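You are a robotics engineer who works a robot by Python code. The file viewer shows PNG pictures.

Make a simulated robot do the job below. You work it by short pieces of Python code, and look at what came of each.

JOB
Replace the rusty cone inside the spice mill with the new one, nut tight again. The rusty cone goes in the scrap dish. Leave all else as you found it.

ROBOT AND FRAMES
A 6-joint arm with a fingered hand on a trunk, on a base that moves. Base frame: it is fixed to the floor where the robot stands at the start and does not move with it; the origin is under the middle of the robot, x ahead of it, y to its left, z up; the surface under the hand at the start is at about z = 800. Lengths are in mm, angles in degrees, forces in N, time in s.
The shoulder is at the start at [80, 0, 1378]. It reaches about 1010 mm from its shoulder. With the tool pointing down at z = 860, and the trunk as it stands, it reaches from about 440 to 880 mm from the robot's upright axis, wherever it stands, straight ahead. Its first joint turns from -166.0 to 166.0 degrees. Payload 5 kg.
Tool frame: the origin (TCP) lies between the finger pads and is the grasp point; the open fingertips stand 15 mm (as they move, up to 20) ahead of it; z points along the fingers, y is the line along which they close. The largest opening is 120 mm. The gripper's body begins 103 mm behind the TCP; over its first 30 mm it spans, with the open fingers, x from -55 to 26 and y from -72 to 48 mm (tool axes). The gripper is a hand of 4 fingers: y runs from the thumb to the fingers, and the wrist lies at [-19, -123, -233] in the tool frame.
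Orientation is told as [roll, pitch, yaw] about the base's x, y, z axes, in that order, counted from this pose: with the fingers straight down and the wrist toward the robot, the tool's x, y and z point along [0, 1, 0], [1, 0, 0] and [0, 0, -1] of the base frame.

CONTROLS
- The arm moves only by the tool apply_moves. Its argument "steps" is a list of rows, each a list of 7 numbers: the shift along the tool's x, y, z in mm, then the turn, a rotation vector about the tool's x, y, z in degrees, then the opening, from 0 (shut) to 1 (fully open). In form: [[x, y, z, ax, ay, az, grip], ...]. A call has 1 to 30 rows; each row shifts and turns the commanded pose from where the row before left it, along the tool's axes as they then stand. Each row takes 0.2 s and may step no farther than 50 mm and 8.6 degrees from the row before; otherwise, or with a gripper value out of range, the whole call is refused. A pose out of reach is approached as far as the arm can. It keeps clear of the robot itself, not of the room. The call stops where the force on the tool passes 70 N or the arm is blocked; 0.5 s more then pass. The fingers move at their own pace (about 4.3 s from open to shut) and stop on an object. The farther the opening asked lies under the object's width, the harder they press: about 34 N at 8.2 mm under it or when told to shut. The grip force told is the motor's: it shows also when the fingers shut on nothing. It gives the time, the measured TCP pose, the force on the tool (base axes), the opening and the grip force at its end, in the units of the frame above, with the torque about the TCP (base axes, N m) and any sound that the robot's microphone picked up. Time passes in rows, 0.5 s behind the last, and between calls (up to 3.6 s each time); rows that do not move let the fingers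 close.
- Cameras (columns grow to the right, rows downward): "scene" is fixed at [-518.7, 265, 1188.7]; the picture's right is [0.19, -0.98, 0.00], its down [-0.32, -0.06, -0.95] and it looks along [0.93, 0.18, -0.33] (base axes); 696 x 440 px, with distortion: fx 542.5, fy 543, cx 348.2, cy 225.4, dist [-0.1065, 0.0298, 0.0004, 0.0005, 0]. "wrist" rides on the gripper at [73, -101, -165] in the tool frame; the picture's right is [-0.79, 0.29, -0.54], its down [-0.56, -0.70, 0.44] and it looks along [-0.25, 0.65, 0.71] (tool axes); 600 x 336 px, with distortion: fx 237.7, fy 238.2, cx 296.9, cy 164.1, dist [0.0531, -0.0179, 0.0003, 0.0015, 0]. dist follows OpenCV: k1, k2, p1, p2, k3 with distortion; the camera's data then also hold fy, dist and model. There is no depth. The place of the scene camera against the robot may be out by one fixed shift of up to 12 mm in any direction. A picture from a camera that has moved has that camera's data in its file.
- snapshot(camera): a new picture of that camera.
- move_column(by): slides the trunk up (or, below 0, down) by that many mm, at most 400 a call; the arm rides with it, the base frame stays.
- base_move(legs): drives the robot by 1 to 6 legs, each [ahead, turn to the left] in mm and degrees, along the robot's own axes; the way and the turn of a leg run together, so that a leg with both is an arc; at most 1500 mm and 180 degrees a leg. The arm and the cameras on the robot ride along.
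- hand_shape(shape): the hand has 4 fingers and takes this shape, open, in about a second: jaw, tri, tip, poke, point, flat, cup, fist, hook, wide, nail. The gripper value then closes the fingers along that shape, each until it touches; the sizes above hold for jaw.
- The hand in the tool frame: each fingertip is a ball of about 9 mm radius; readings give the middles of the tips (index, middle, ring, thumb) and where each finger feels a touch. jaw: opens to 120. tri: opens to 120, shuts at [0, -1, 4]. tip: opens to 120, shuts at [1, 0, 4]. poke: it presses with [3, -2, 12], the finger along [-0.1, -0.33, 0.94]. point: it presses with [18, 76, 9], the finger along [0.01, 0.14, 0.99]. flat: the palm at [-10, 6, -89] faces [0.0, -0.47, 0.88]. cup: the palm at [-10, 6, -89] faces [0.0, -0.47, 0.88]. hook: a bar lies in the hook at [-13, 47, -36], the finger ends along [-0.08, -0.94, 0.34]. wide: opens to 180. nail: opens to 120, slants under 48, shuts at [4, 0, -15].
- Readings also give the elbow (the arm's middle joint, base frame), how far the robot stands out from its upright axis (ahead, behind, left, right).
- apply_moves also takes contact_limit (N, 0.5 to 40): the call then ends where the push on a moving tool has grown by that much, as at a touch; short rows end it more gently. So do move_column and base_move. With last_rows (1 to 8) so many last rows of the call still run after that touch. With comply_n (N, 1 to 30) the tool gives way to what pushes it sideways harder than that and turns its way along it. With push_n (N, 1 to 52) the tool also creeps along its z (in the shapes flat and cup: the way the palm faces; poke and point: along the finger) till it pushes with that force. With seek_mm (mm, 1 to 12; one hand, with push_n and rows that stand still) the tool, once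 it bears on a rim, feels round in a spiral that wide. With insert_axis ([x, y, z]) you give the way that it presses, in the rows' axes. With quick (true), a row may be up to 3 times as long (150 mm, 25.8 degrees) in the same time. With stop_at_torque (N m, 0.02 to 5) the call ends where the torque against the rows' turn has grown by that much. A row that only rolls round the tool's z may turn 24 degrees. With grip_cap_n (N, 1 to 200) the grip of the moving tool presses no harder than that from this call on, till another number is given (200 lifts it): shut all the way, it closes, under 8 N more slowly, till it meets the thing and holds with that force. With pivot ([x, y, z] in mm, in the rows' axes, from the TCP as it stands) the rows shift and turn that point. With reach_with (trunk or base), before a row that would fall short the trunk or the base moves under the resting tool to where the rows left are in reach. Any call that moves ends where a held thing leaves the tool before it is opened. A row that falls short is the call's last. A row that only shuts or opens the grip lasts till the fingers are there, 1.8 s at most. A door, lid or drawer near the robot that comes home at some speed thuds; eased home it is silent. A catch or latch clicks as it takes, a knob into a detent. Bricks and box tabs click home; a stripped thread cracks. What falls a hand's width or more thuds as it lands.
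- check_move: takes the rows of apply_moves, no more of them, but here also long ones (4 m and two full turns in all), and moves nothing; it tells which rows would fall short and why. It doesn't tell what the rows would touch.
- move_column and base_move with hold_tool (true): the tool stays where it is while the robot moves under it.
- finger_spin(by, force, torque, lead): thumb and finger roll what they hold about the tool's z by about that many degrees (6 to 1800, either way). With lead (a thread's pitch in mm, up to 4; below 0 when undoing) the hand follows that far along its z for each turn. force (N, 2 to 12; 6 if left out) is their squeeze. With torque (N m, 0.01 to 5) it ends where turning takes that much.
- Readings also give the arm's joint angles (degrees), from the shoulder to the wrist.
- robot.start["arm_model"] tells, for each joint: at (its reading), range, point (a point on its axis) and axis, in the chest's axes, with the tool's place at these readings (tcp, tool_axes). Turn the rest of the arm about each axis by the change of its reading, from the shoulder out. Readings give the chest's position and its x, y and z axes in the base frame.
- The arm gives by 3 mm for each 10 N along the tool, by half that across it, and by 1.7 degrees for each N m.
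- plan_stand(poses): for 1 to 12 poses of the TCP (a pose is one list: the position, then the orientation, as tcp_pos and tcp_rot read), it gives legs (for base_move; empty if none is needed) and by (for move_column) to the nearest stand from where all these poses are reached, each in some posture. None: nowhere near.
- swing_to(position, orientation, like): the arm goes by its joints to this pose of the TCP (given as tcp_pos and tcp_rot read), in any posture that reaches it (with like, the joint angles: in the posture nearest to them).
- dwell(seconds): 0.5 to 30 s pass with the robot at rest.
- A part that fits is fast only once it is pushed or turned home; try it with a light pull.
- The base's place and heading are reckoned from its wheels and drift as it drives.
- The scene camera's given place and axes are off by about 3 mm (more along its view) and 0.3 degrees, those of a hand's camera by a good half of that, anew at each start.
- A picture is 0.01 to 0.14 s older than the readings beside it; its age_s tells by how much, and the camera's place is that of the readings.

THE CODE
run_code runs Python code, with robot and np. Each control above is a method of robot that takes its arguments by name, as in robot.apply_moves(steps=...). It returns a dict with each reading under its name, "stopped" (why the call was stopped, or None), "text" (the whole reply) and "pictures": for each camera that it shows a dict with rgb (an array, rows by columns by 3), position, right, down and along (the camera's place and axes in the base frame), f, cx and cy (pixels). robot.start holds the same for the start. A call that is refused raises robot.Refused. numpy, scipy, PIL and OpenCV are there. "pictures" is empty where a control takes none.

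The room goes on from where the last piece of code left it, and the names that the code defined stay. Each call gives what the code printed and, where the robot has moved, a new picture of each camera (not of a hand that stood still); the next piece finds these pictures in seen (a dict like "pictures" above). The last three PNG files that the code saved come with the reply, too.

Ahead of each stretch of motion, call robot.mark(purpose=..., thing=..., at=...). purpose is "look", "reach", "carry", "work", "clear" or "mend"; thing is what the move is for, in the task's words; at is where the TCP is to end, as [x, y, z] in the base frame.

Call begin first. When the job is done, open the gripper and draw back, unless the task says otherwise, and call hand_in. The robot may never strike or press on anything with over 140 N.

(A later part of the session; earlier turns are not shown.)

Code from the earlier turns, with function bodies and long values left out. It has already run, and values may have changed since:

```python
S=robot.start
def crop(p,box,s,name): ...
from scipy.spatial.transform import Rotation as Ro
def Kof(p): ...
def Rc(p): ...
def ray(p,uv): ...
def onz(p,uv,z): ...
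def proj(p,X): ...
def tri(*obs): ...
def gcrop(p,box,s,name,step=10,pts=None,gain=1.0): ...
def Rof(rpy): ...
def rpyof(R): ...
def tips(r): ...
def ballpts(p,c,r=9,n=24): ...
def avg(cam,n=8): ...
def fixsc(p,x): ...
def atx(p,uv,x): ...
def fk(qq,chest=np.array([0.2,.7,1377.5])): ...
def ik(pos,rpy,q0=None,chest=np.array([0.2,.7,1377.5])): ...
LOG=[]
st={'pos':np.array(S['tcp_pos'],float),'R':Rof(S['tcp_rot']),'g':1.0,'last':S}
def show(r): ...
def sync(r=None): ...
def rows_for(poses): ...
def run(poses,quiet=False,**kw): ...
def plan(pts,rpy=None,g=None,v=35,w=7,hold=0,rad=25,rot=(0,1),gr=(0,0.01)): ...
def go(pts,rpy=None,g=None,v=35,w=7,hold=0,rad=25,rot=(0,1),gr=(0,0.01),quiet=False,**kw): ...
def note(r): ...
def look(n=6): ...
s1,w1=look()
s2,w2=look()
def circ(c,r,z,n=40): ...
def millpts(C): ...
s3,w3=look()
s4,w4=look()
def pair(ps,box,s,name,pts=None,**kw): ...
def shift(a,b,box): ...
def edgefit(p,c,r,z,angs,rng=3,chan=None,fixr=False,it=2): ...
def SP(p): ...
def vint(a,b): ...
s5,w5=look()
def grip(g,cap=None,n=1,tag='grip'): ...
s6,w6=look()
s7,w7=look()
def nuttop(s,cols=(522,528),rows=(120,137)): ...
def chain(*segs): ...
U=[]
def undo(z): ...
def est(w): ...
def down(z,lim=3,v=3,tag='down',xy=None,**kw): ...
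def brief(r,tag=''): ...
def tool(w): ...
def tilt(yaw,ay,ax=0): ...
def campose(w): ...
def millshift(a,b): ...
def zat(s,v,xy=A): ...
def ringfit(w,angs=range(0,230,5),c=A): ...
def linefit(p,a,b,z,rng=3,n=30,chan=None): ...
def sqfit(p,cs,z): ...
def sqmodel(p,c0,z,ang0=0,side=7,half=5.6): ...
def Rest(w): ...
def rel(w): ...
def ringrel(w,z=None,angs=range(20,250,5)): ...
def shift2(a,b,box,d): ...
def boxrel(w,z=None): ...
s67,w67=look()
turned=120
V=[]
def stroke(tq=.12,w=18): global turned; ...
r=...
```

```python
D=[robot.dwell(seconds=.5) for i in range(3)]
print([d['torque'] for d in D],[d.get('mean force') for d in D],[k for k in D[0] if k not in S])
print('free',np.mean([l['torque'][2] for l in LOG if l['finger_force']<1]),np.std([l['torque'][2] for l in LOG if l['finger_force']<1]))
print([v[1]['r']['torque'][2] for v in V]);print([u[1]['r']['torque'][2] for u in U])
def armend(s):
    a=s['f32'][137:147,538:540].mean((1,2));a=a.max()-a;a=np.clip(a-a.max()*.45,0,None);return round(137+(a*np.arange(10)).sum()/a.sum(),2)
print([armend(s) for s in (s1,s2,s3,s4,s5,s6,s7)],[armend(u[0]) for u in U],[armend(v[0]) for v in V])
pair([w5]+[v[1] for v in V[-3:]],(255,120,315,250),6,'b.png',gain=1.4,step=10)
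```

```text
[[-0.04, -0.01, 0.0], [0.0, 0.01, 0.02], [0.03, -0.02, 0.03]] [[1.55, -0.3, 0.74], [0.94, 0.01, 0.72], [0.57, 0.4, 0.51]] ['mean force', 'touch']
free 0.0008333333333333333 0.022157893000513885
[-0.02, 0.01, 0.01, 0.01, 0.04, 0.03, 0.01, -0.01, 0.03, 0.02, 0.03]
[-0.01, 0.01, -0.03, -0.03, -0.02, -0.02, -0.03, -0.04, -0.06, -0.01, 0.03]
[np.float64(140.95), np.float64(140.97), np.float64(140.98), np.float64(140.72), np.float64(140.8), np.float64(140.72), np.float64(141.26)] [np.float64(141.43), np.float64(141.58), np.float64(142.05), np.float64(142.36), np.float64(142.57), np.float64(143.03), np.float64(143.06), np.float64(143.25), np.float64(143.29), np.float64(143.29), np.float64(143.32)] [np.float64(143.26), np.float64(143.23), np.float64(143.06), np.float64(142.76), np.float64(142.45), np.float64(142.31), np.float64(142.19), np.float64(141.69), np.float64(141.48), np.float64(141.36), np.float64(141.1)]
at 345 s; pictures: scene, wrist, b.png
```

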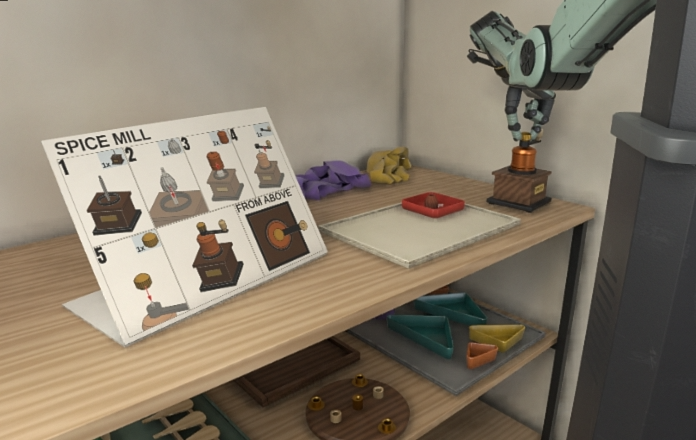

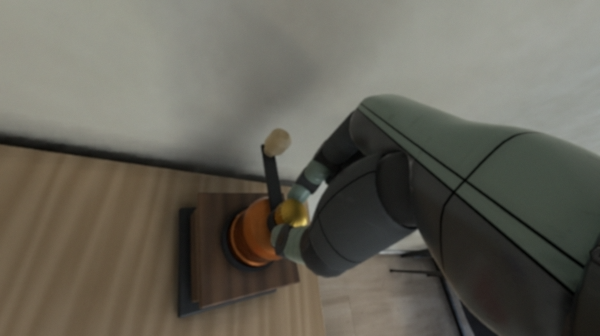

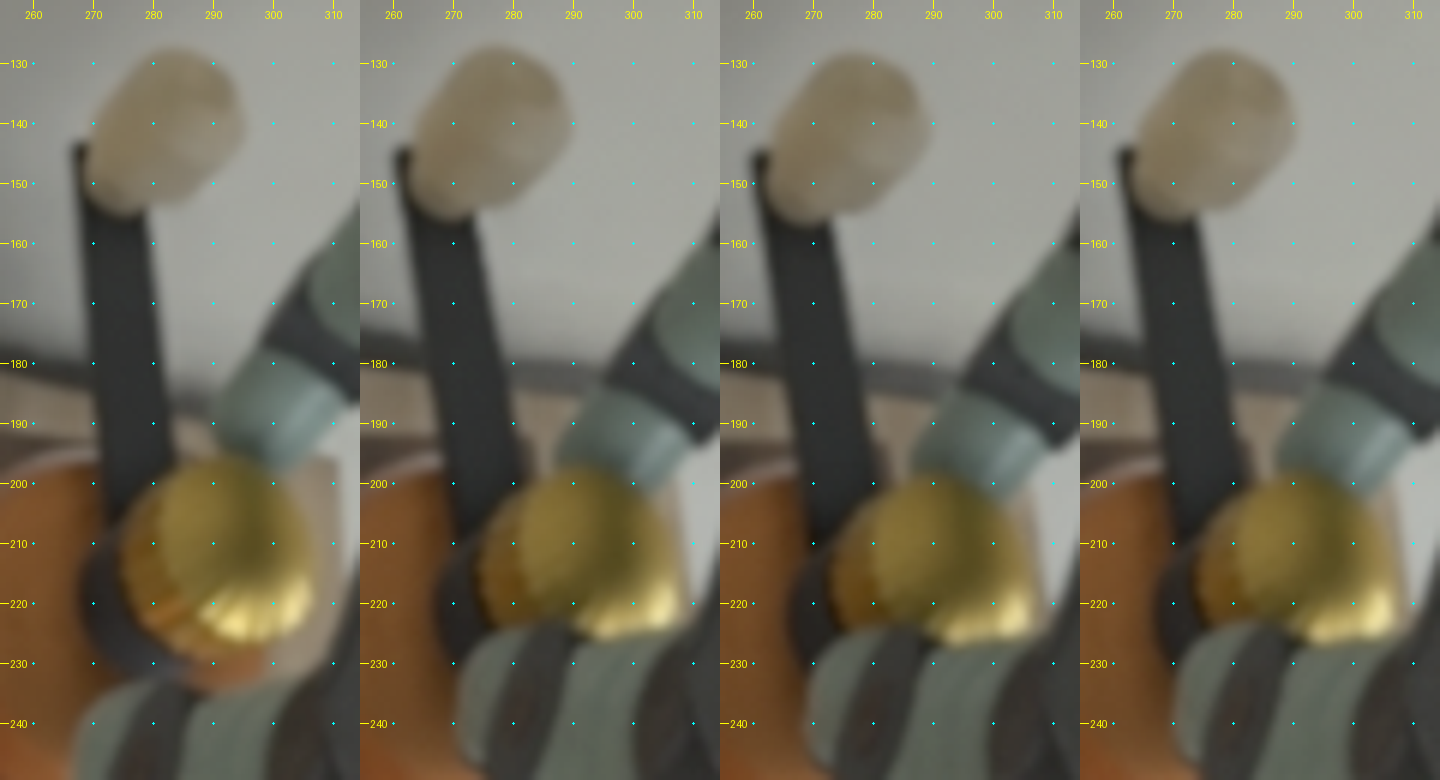

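```python
r=run(chain(dict(only=.30),dict(pts=[812.8,75.0,970.4],rpy=[0,0,60],w=21),dict(only=0)),quiet=True,grip_cap_n=15);brief(r,'regrip')
r=go([812.8,74.2,970.0],[0,0,-65],w=5,quiet=True,stop_at_torque=.1);brief(r,'  on');print(r['stopped'],r['fingertips'])
turned+=60-r['tcp_rot'][2]
V.append(look(8));print(round(turned),round(nuttop(V[-1][0]),2),armend(V[-1][0]));millshift(s3,V[-1][0])
pair([s1,V[-1][0]],(505,112,550,155),17,'a.png',step=5,gain=1.1)
```

```text
regrip 349.5  [811.5, 76.7, 970.3] [0.2, -0.4, 59.4] F [0.5, 2.7, -0.1] T [0.07, -0.01, 0.01] w 20.2 15.2 {'touch': [[-0.2, 11.9, 4.4], None, None, [-0.6, -13.7, 2.9]]}
  on 354.2 stopped in row 18: the torque grew by the amount asked; the commanded  [812.8, 74.0, 969.6] [0.3, -0.6, -21.1] F [3.3, 0.3, 0.3] T [-0.01, -0.04, 0.13] w 20.7 15.3 {'touch': [[1.5, 11.6, 5.8], None, None, [-0.4, -13.0, 3.0]]}
stopped in row 18: the torque grew by the amount asked; the commanded pose is now the measured one [[2.1, 17.8, 5.3], [-11.2, -2.9, -69.6], [-33.3, -4.6, -78.2], [-0.3, -20.5, 2.9]]
1584 126.75 141.38
mill shift [(array([ 0.02, -0.  ], dtype=float32), 1.0), (array([ 0.02, -0.01], dtype=float32), 0.998), (array([ 0.01, -0.01], dtype=float32), 0.999)]
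at 354 s; pictures: scene, wrist, a.png
```

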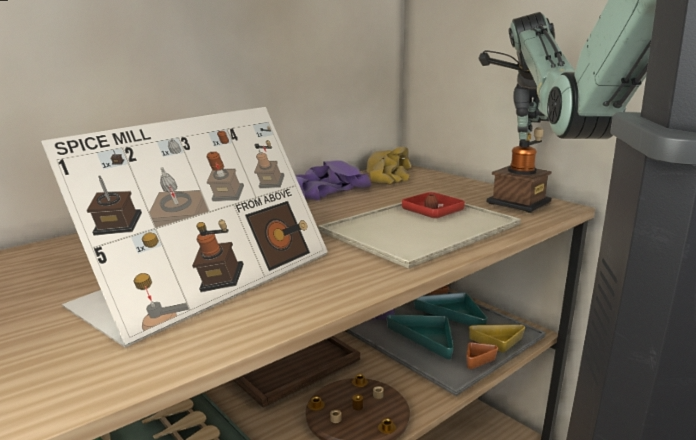

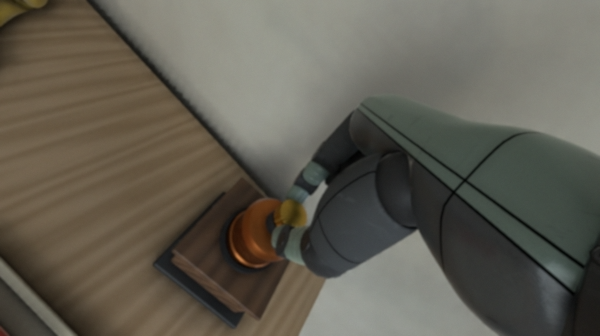

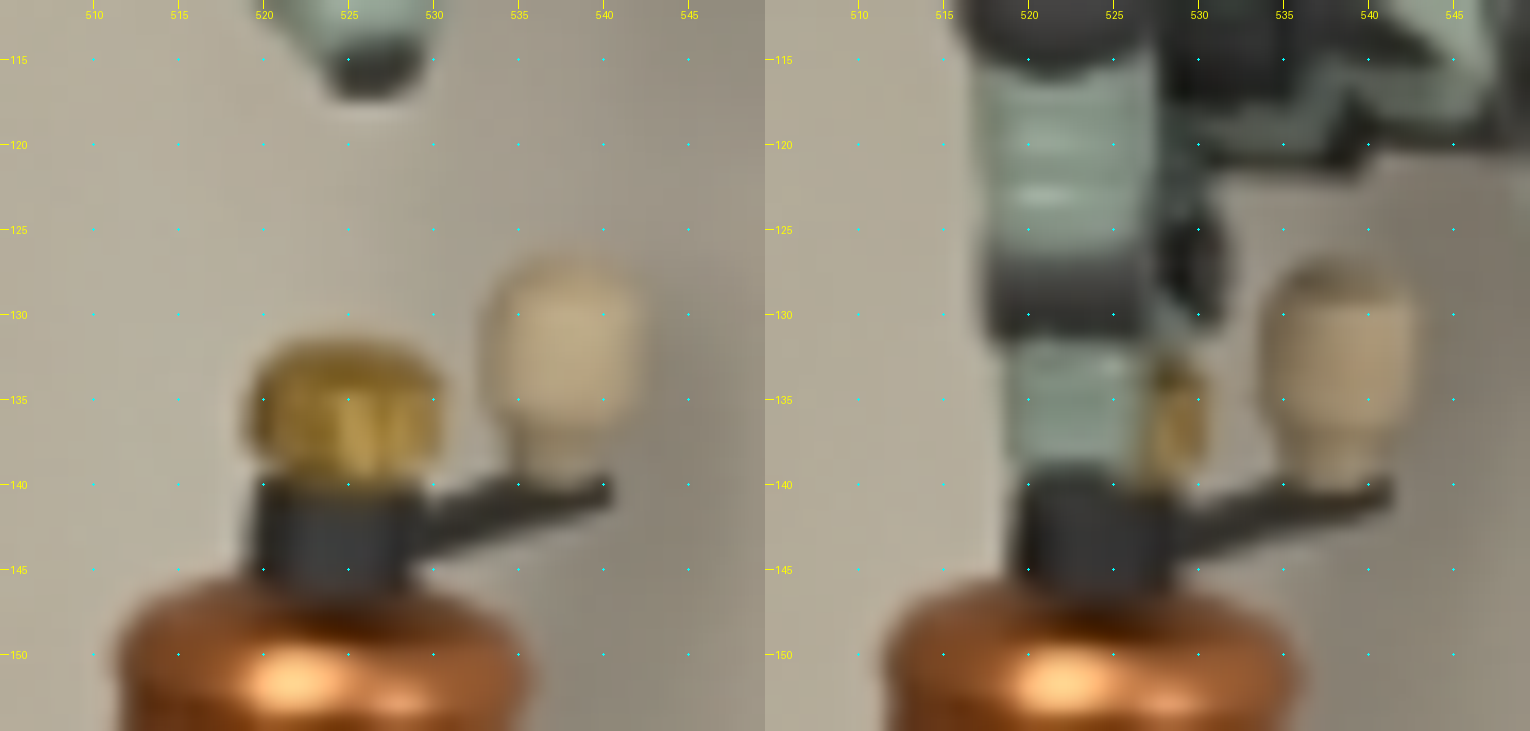

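```python
R=st['R'].copy();p=st['pos'].copy()
r=run([(p,R@Ro.from_rotvec([0,0,2*(i+1)],degrees=True).as_matrix(),0) for i in range(9)],quiet=True,stop_at_torque=.08);brief(r,'snug');print(r['fingertips'])
V.append(look(8));millshift(s3,V[-1][0])
pair([V[-2][1],V[-1][1]],(245,150,335,260),8,'b.png',gain=1.4,step=10)
```

```text
snug 357.0  [812.4, 73.4, 971.8] [0.5, -0.7, -38.9] F [2.5, -1.8, 0.3] T [-0.02, -0.06, 0.19] w 20.6 15.1 {'touch': [[0.4, 12.9, 5.2], None, None, [1.4, -14.2, 3.2]]}
[[2.1, 17.8, 5.3], [-11.2, -2.9, -69.6], [-33.3, -4.6, -78.2], [-0.3, -20.5, 2.9]]
mill shift [(array([-0.  , -0.01], dtype=float32), 0.999), (array([-0.03, -0.03], dtype=float32), 0.998), (array([ 0.05, -0.04], dtype=float32), 0.995)]
at 357 s; pictures: scene, wrist, b.png
```

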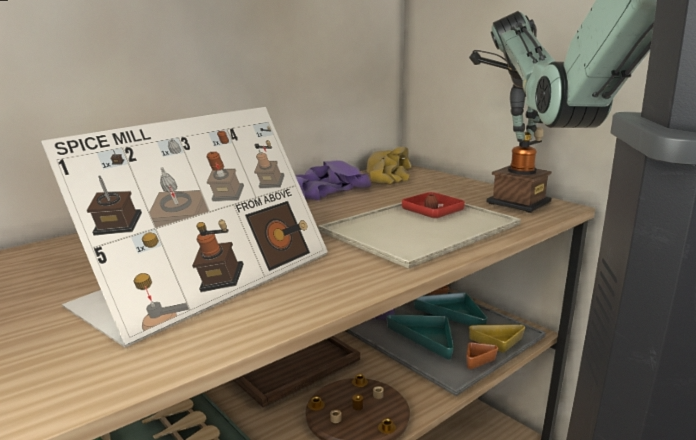

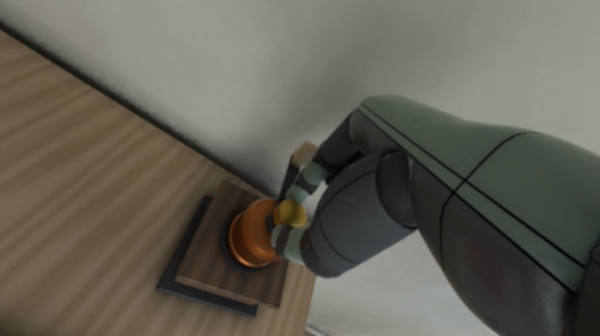

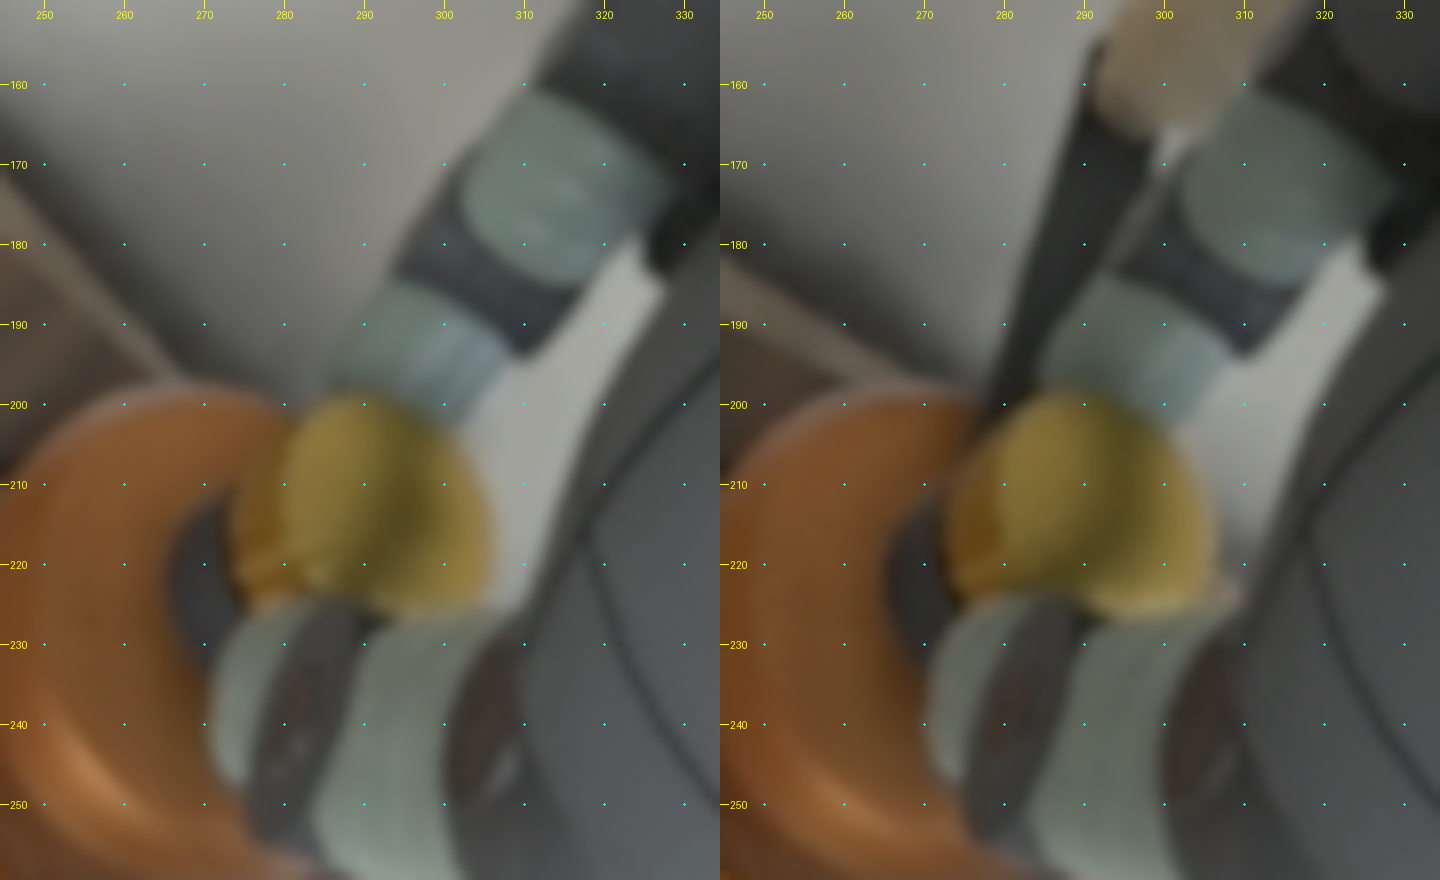

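```python
R=st['R'].copy();p=st['pos'].copy()
r=run([(p,R,0)]+[(p,R@Ro.from_rotvec([0,0,2*(i+1)],degrees=True).as_matrix(),0) for i in range(7)],quiet=True,stop_at_torque=.07,grip_cap_n=22);brief(r,'snug');print(r['text'])
V.append(look(8));millshift(s3,V[-1][0])
```

```text
snug 359.3 stopped in row 8: the torque grew by the amount asked; the commanded p [812.8, 73.6, 970.5] [0.4, -0.6, -51.0] F [0.2, -1.2, 0.0] T [0.02, -0.01, 0.2] w 20.7 21.8 {'touch': [[1.9, 11.9, 4.6], None, None, [0.9, -14.0, 3.1]]}
t: 359.3
tcp_pos: [812.8, 73.6, 970.5]
tcp_rot: [0.4, -0.6, -51.0]
force: [0.2, -1.2, 0.0]
torque: [0.02, -0.01, 0.2]
grip_width: 20.7
finger_force: 21.8
shape: tip
fingertips: [[0.1, 17.4, 5.0], [-11.2, -2.9, -69.6], [-33.3, -4.6, -78.2], [-0.3, -20.5, 2.9]]
touch: [[1.9, 11.9, 4.6], -, -, [0.9, -14.0, 3.1]]
joint angles: [-13.9, 46.8, 0.0, 62.4, -33.3, -90.6, 59.0]
elbow: [393.6, 78.6, 1125.4]
joints allow a turn about the tool's z of: [30.0, -130.0]
trunk travel left (down, up): [-657.0, 183.0]
robot x, y, heading: [-0.7, -4.2, -0.1]
stands out: [862.0, 296.0, 338.0, 338.0]
chest position: [0.1, -0.6, 1377.5]
chest axes: [[1.0, 0.0001, -0.0001], [-0.0001, 1.0, 0.0002], [0.0001, -0.0002, 1.0]]
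stopped in row 8: the torque grew by the amount asked; the commanded pose is now the measured one
mill shift [(array([-0.01, -0.  ], dtype=float32), 0.999), (array([ 0.  , -0.01], dtype=float32), 0.997), (array([ 0.07, -0.1 ], dtype=float32), 0.989)]
at 359 s; pictures: scene, wrist
```

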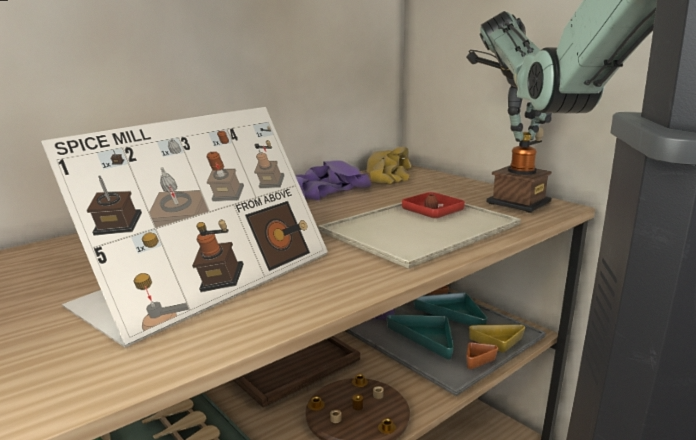

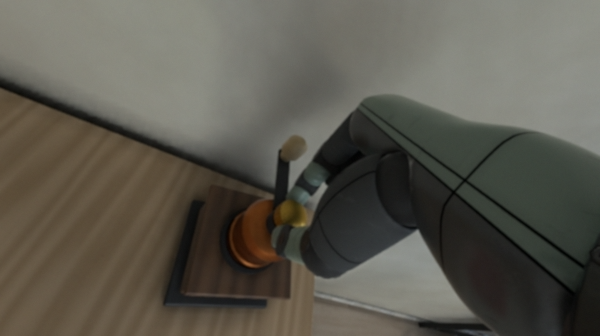

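```python
robot.mark(purpose='clear',thing='spice mill',at=[735,92,1065])
r=grip(.31)
r=go([[812.8,73.6,1040],[735,92,1065]],[0,0,0],g=.6,gr=(.35,.36),v=25,w=8,rad=30,rot=(.25,1),quiet=True);brief(r)
s70,w70=look(10);millshift(s1,s70);print(nuttop(s1),nuttop(s70),armend(s1),armend(s70))
print('dish',shift(s1,s70,(400,207,466,220)),'tray',shift(s1,s70,(390,254,430,272)),'card',shift(s1,s70,(250,200,330,280)))
print([ (l['t'],k,l[k]) for l in LOG for k in l if 'sound' in k or 'heard' in k])
pair([s1,s70],(385,115,560,275),4.5,'a.png',step=50,gain=1.1)
pair([s1,s70],(500,120,550,180),14,'b.png',step=5,gain=1.2)
```

```text
grip 360.8  [812.8, 73.9, 970.5] [0.3, -0.5, -51.4] F [-0.01, -0.58, -0.07] T [-0.02, -0.04, -0.01] w 39.4 0.1 {}
 363.5  [734.3, 93.2, 1065.3] [0.1, -0.2, -0.2] F [-0.5, 0.5, -0.1] T [-0.01, -0.03, 0.01] w 72.4 0.0 {}
mill shift [(array([-0.02,  0.  ], dtype=float32), 1.0), (array([-0.01,  0.  ], dtype=float32), 0.999), (array([-0.  , -0.02], dtype=float32), 1.0)]
131.68740115972588 131.7228953091022 140.95 141.37
dish (array([-0.19,  0.01], dtype=float32), 0.918) tray (array([ 0.04, -0.02], dtype=float32), 0.987) card (array([0., 0.], dtype=float32), 1.0)
[]
at 363 s; pictures: scene, wrist, a.png, b.png
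```

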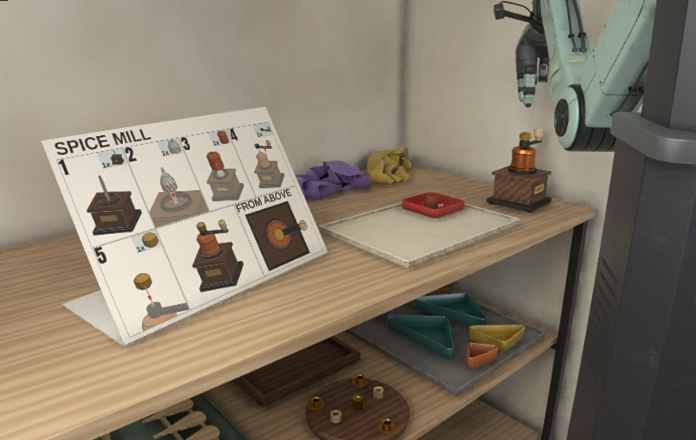

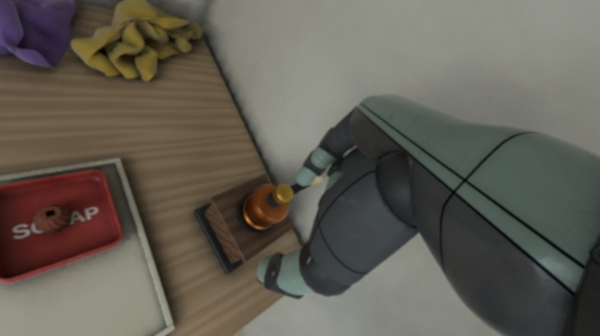

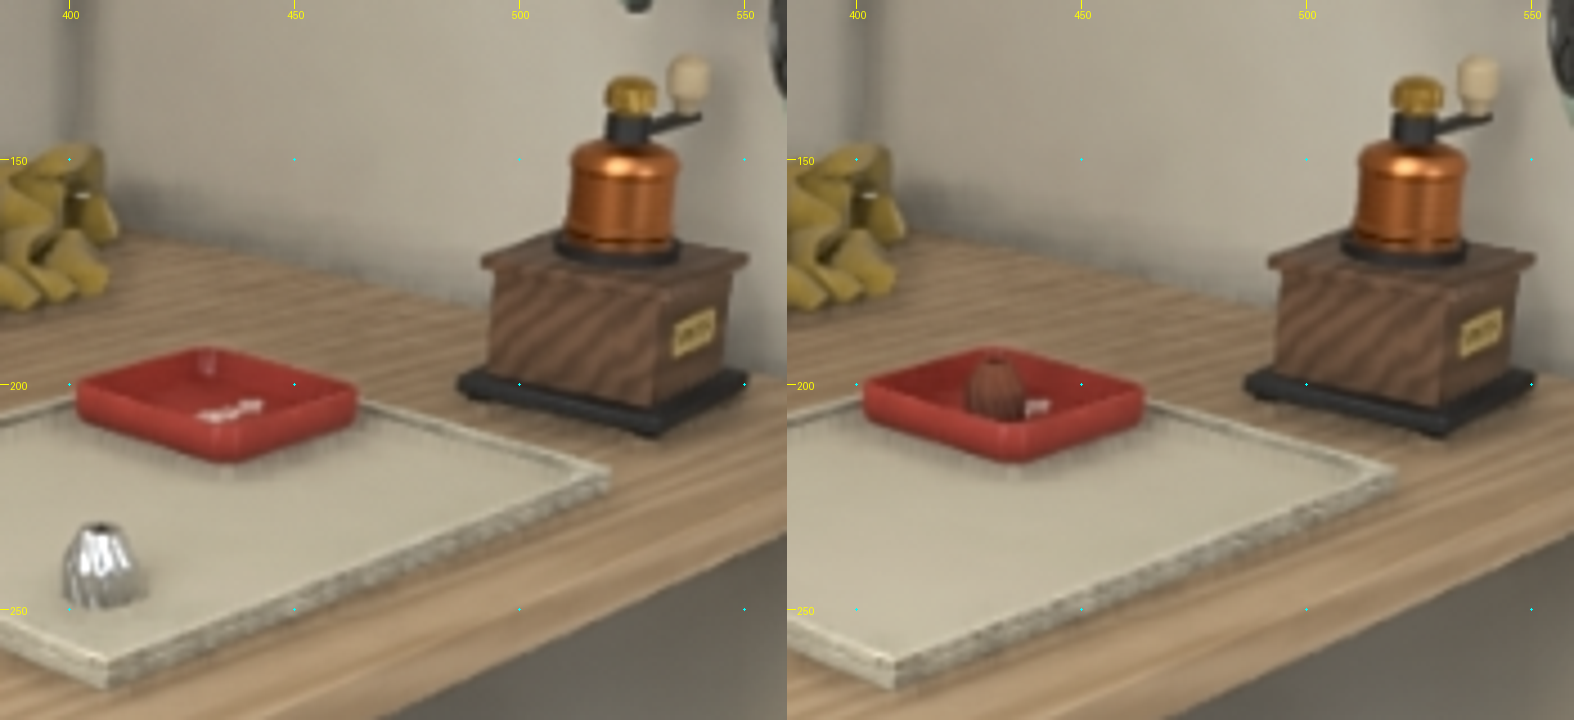

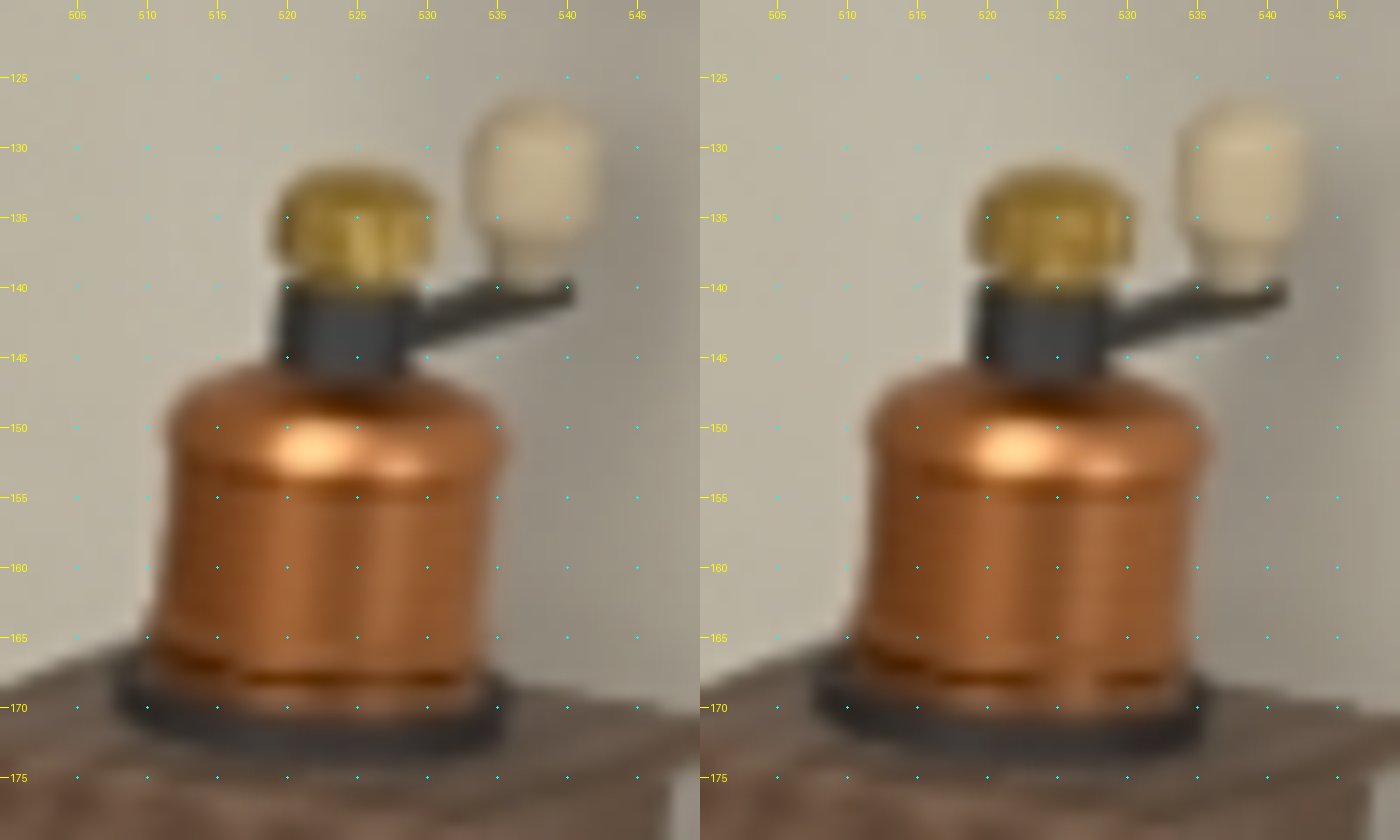

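Request:
hand_in()

```text
Handed in.
```

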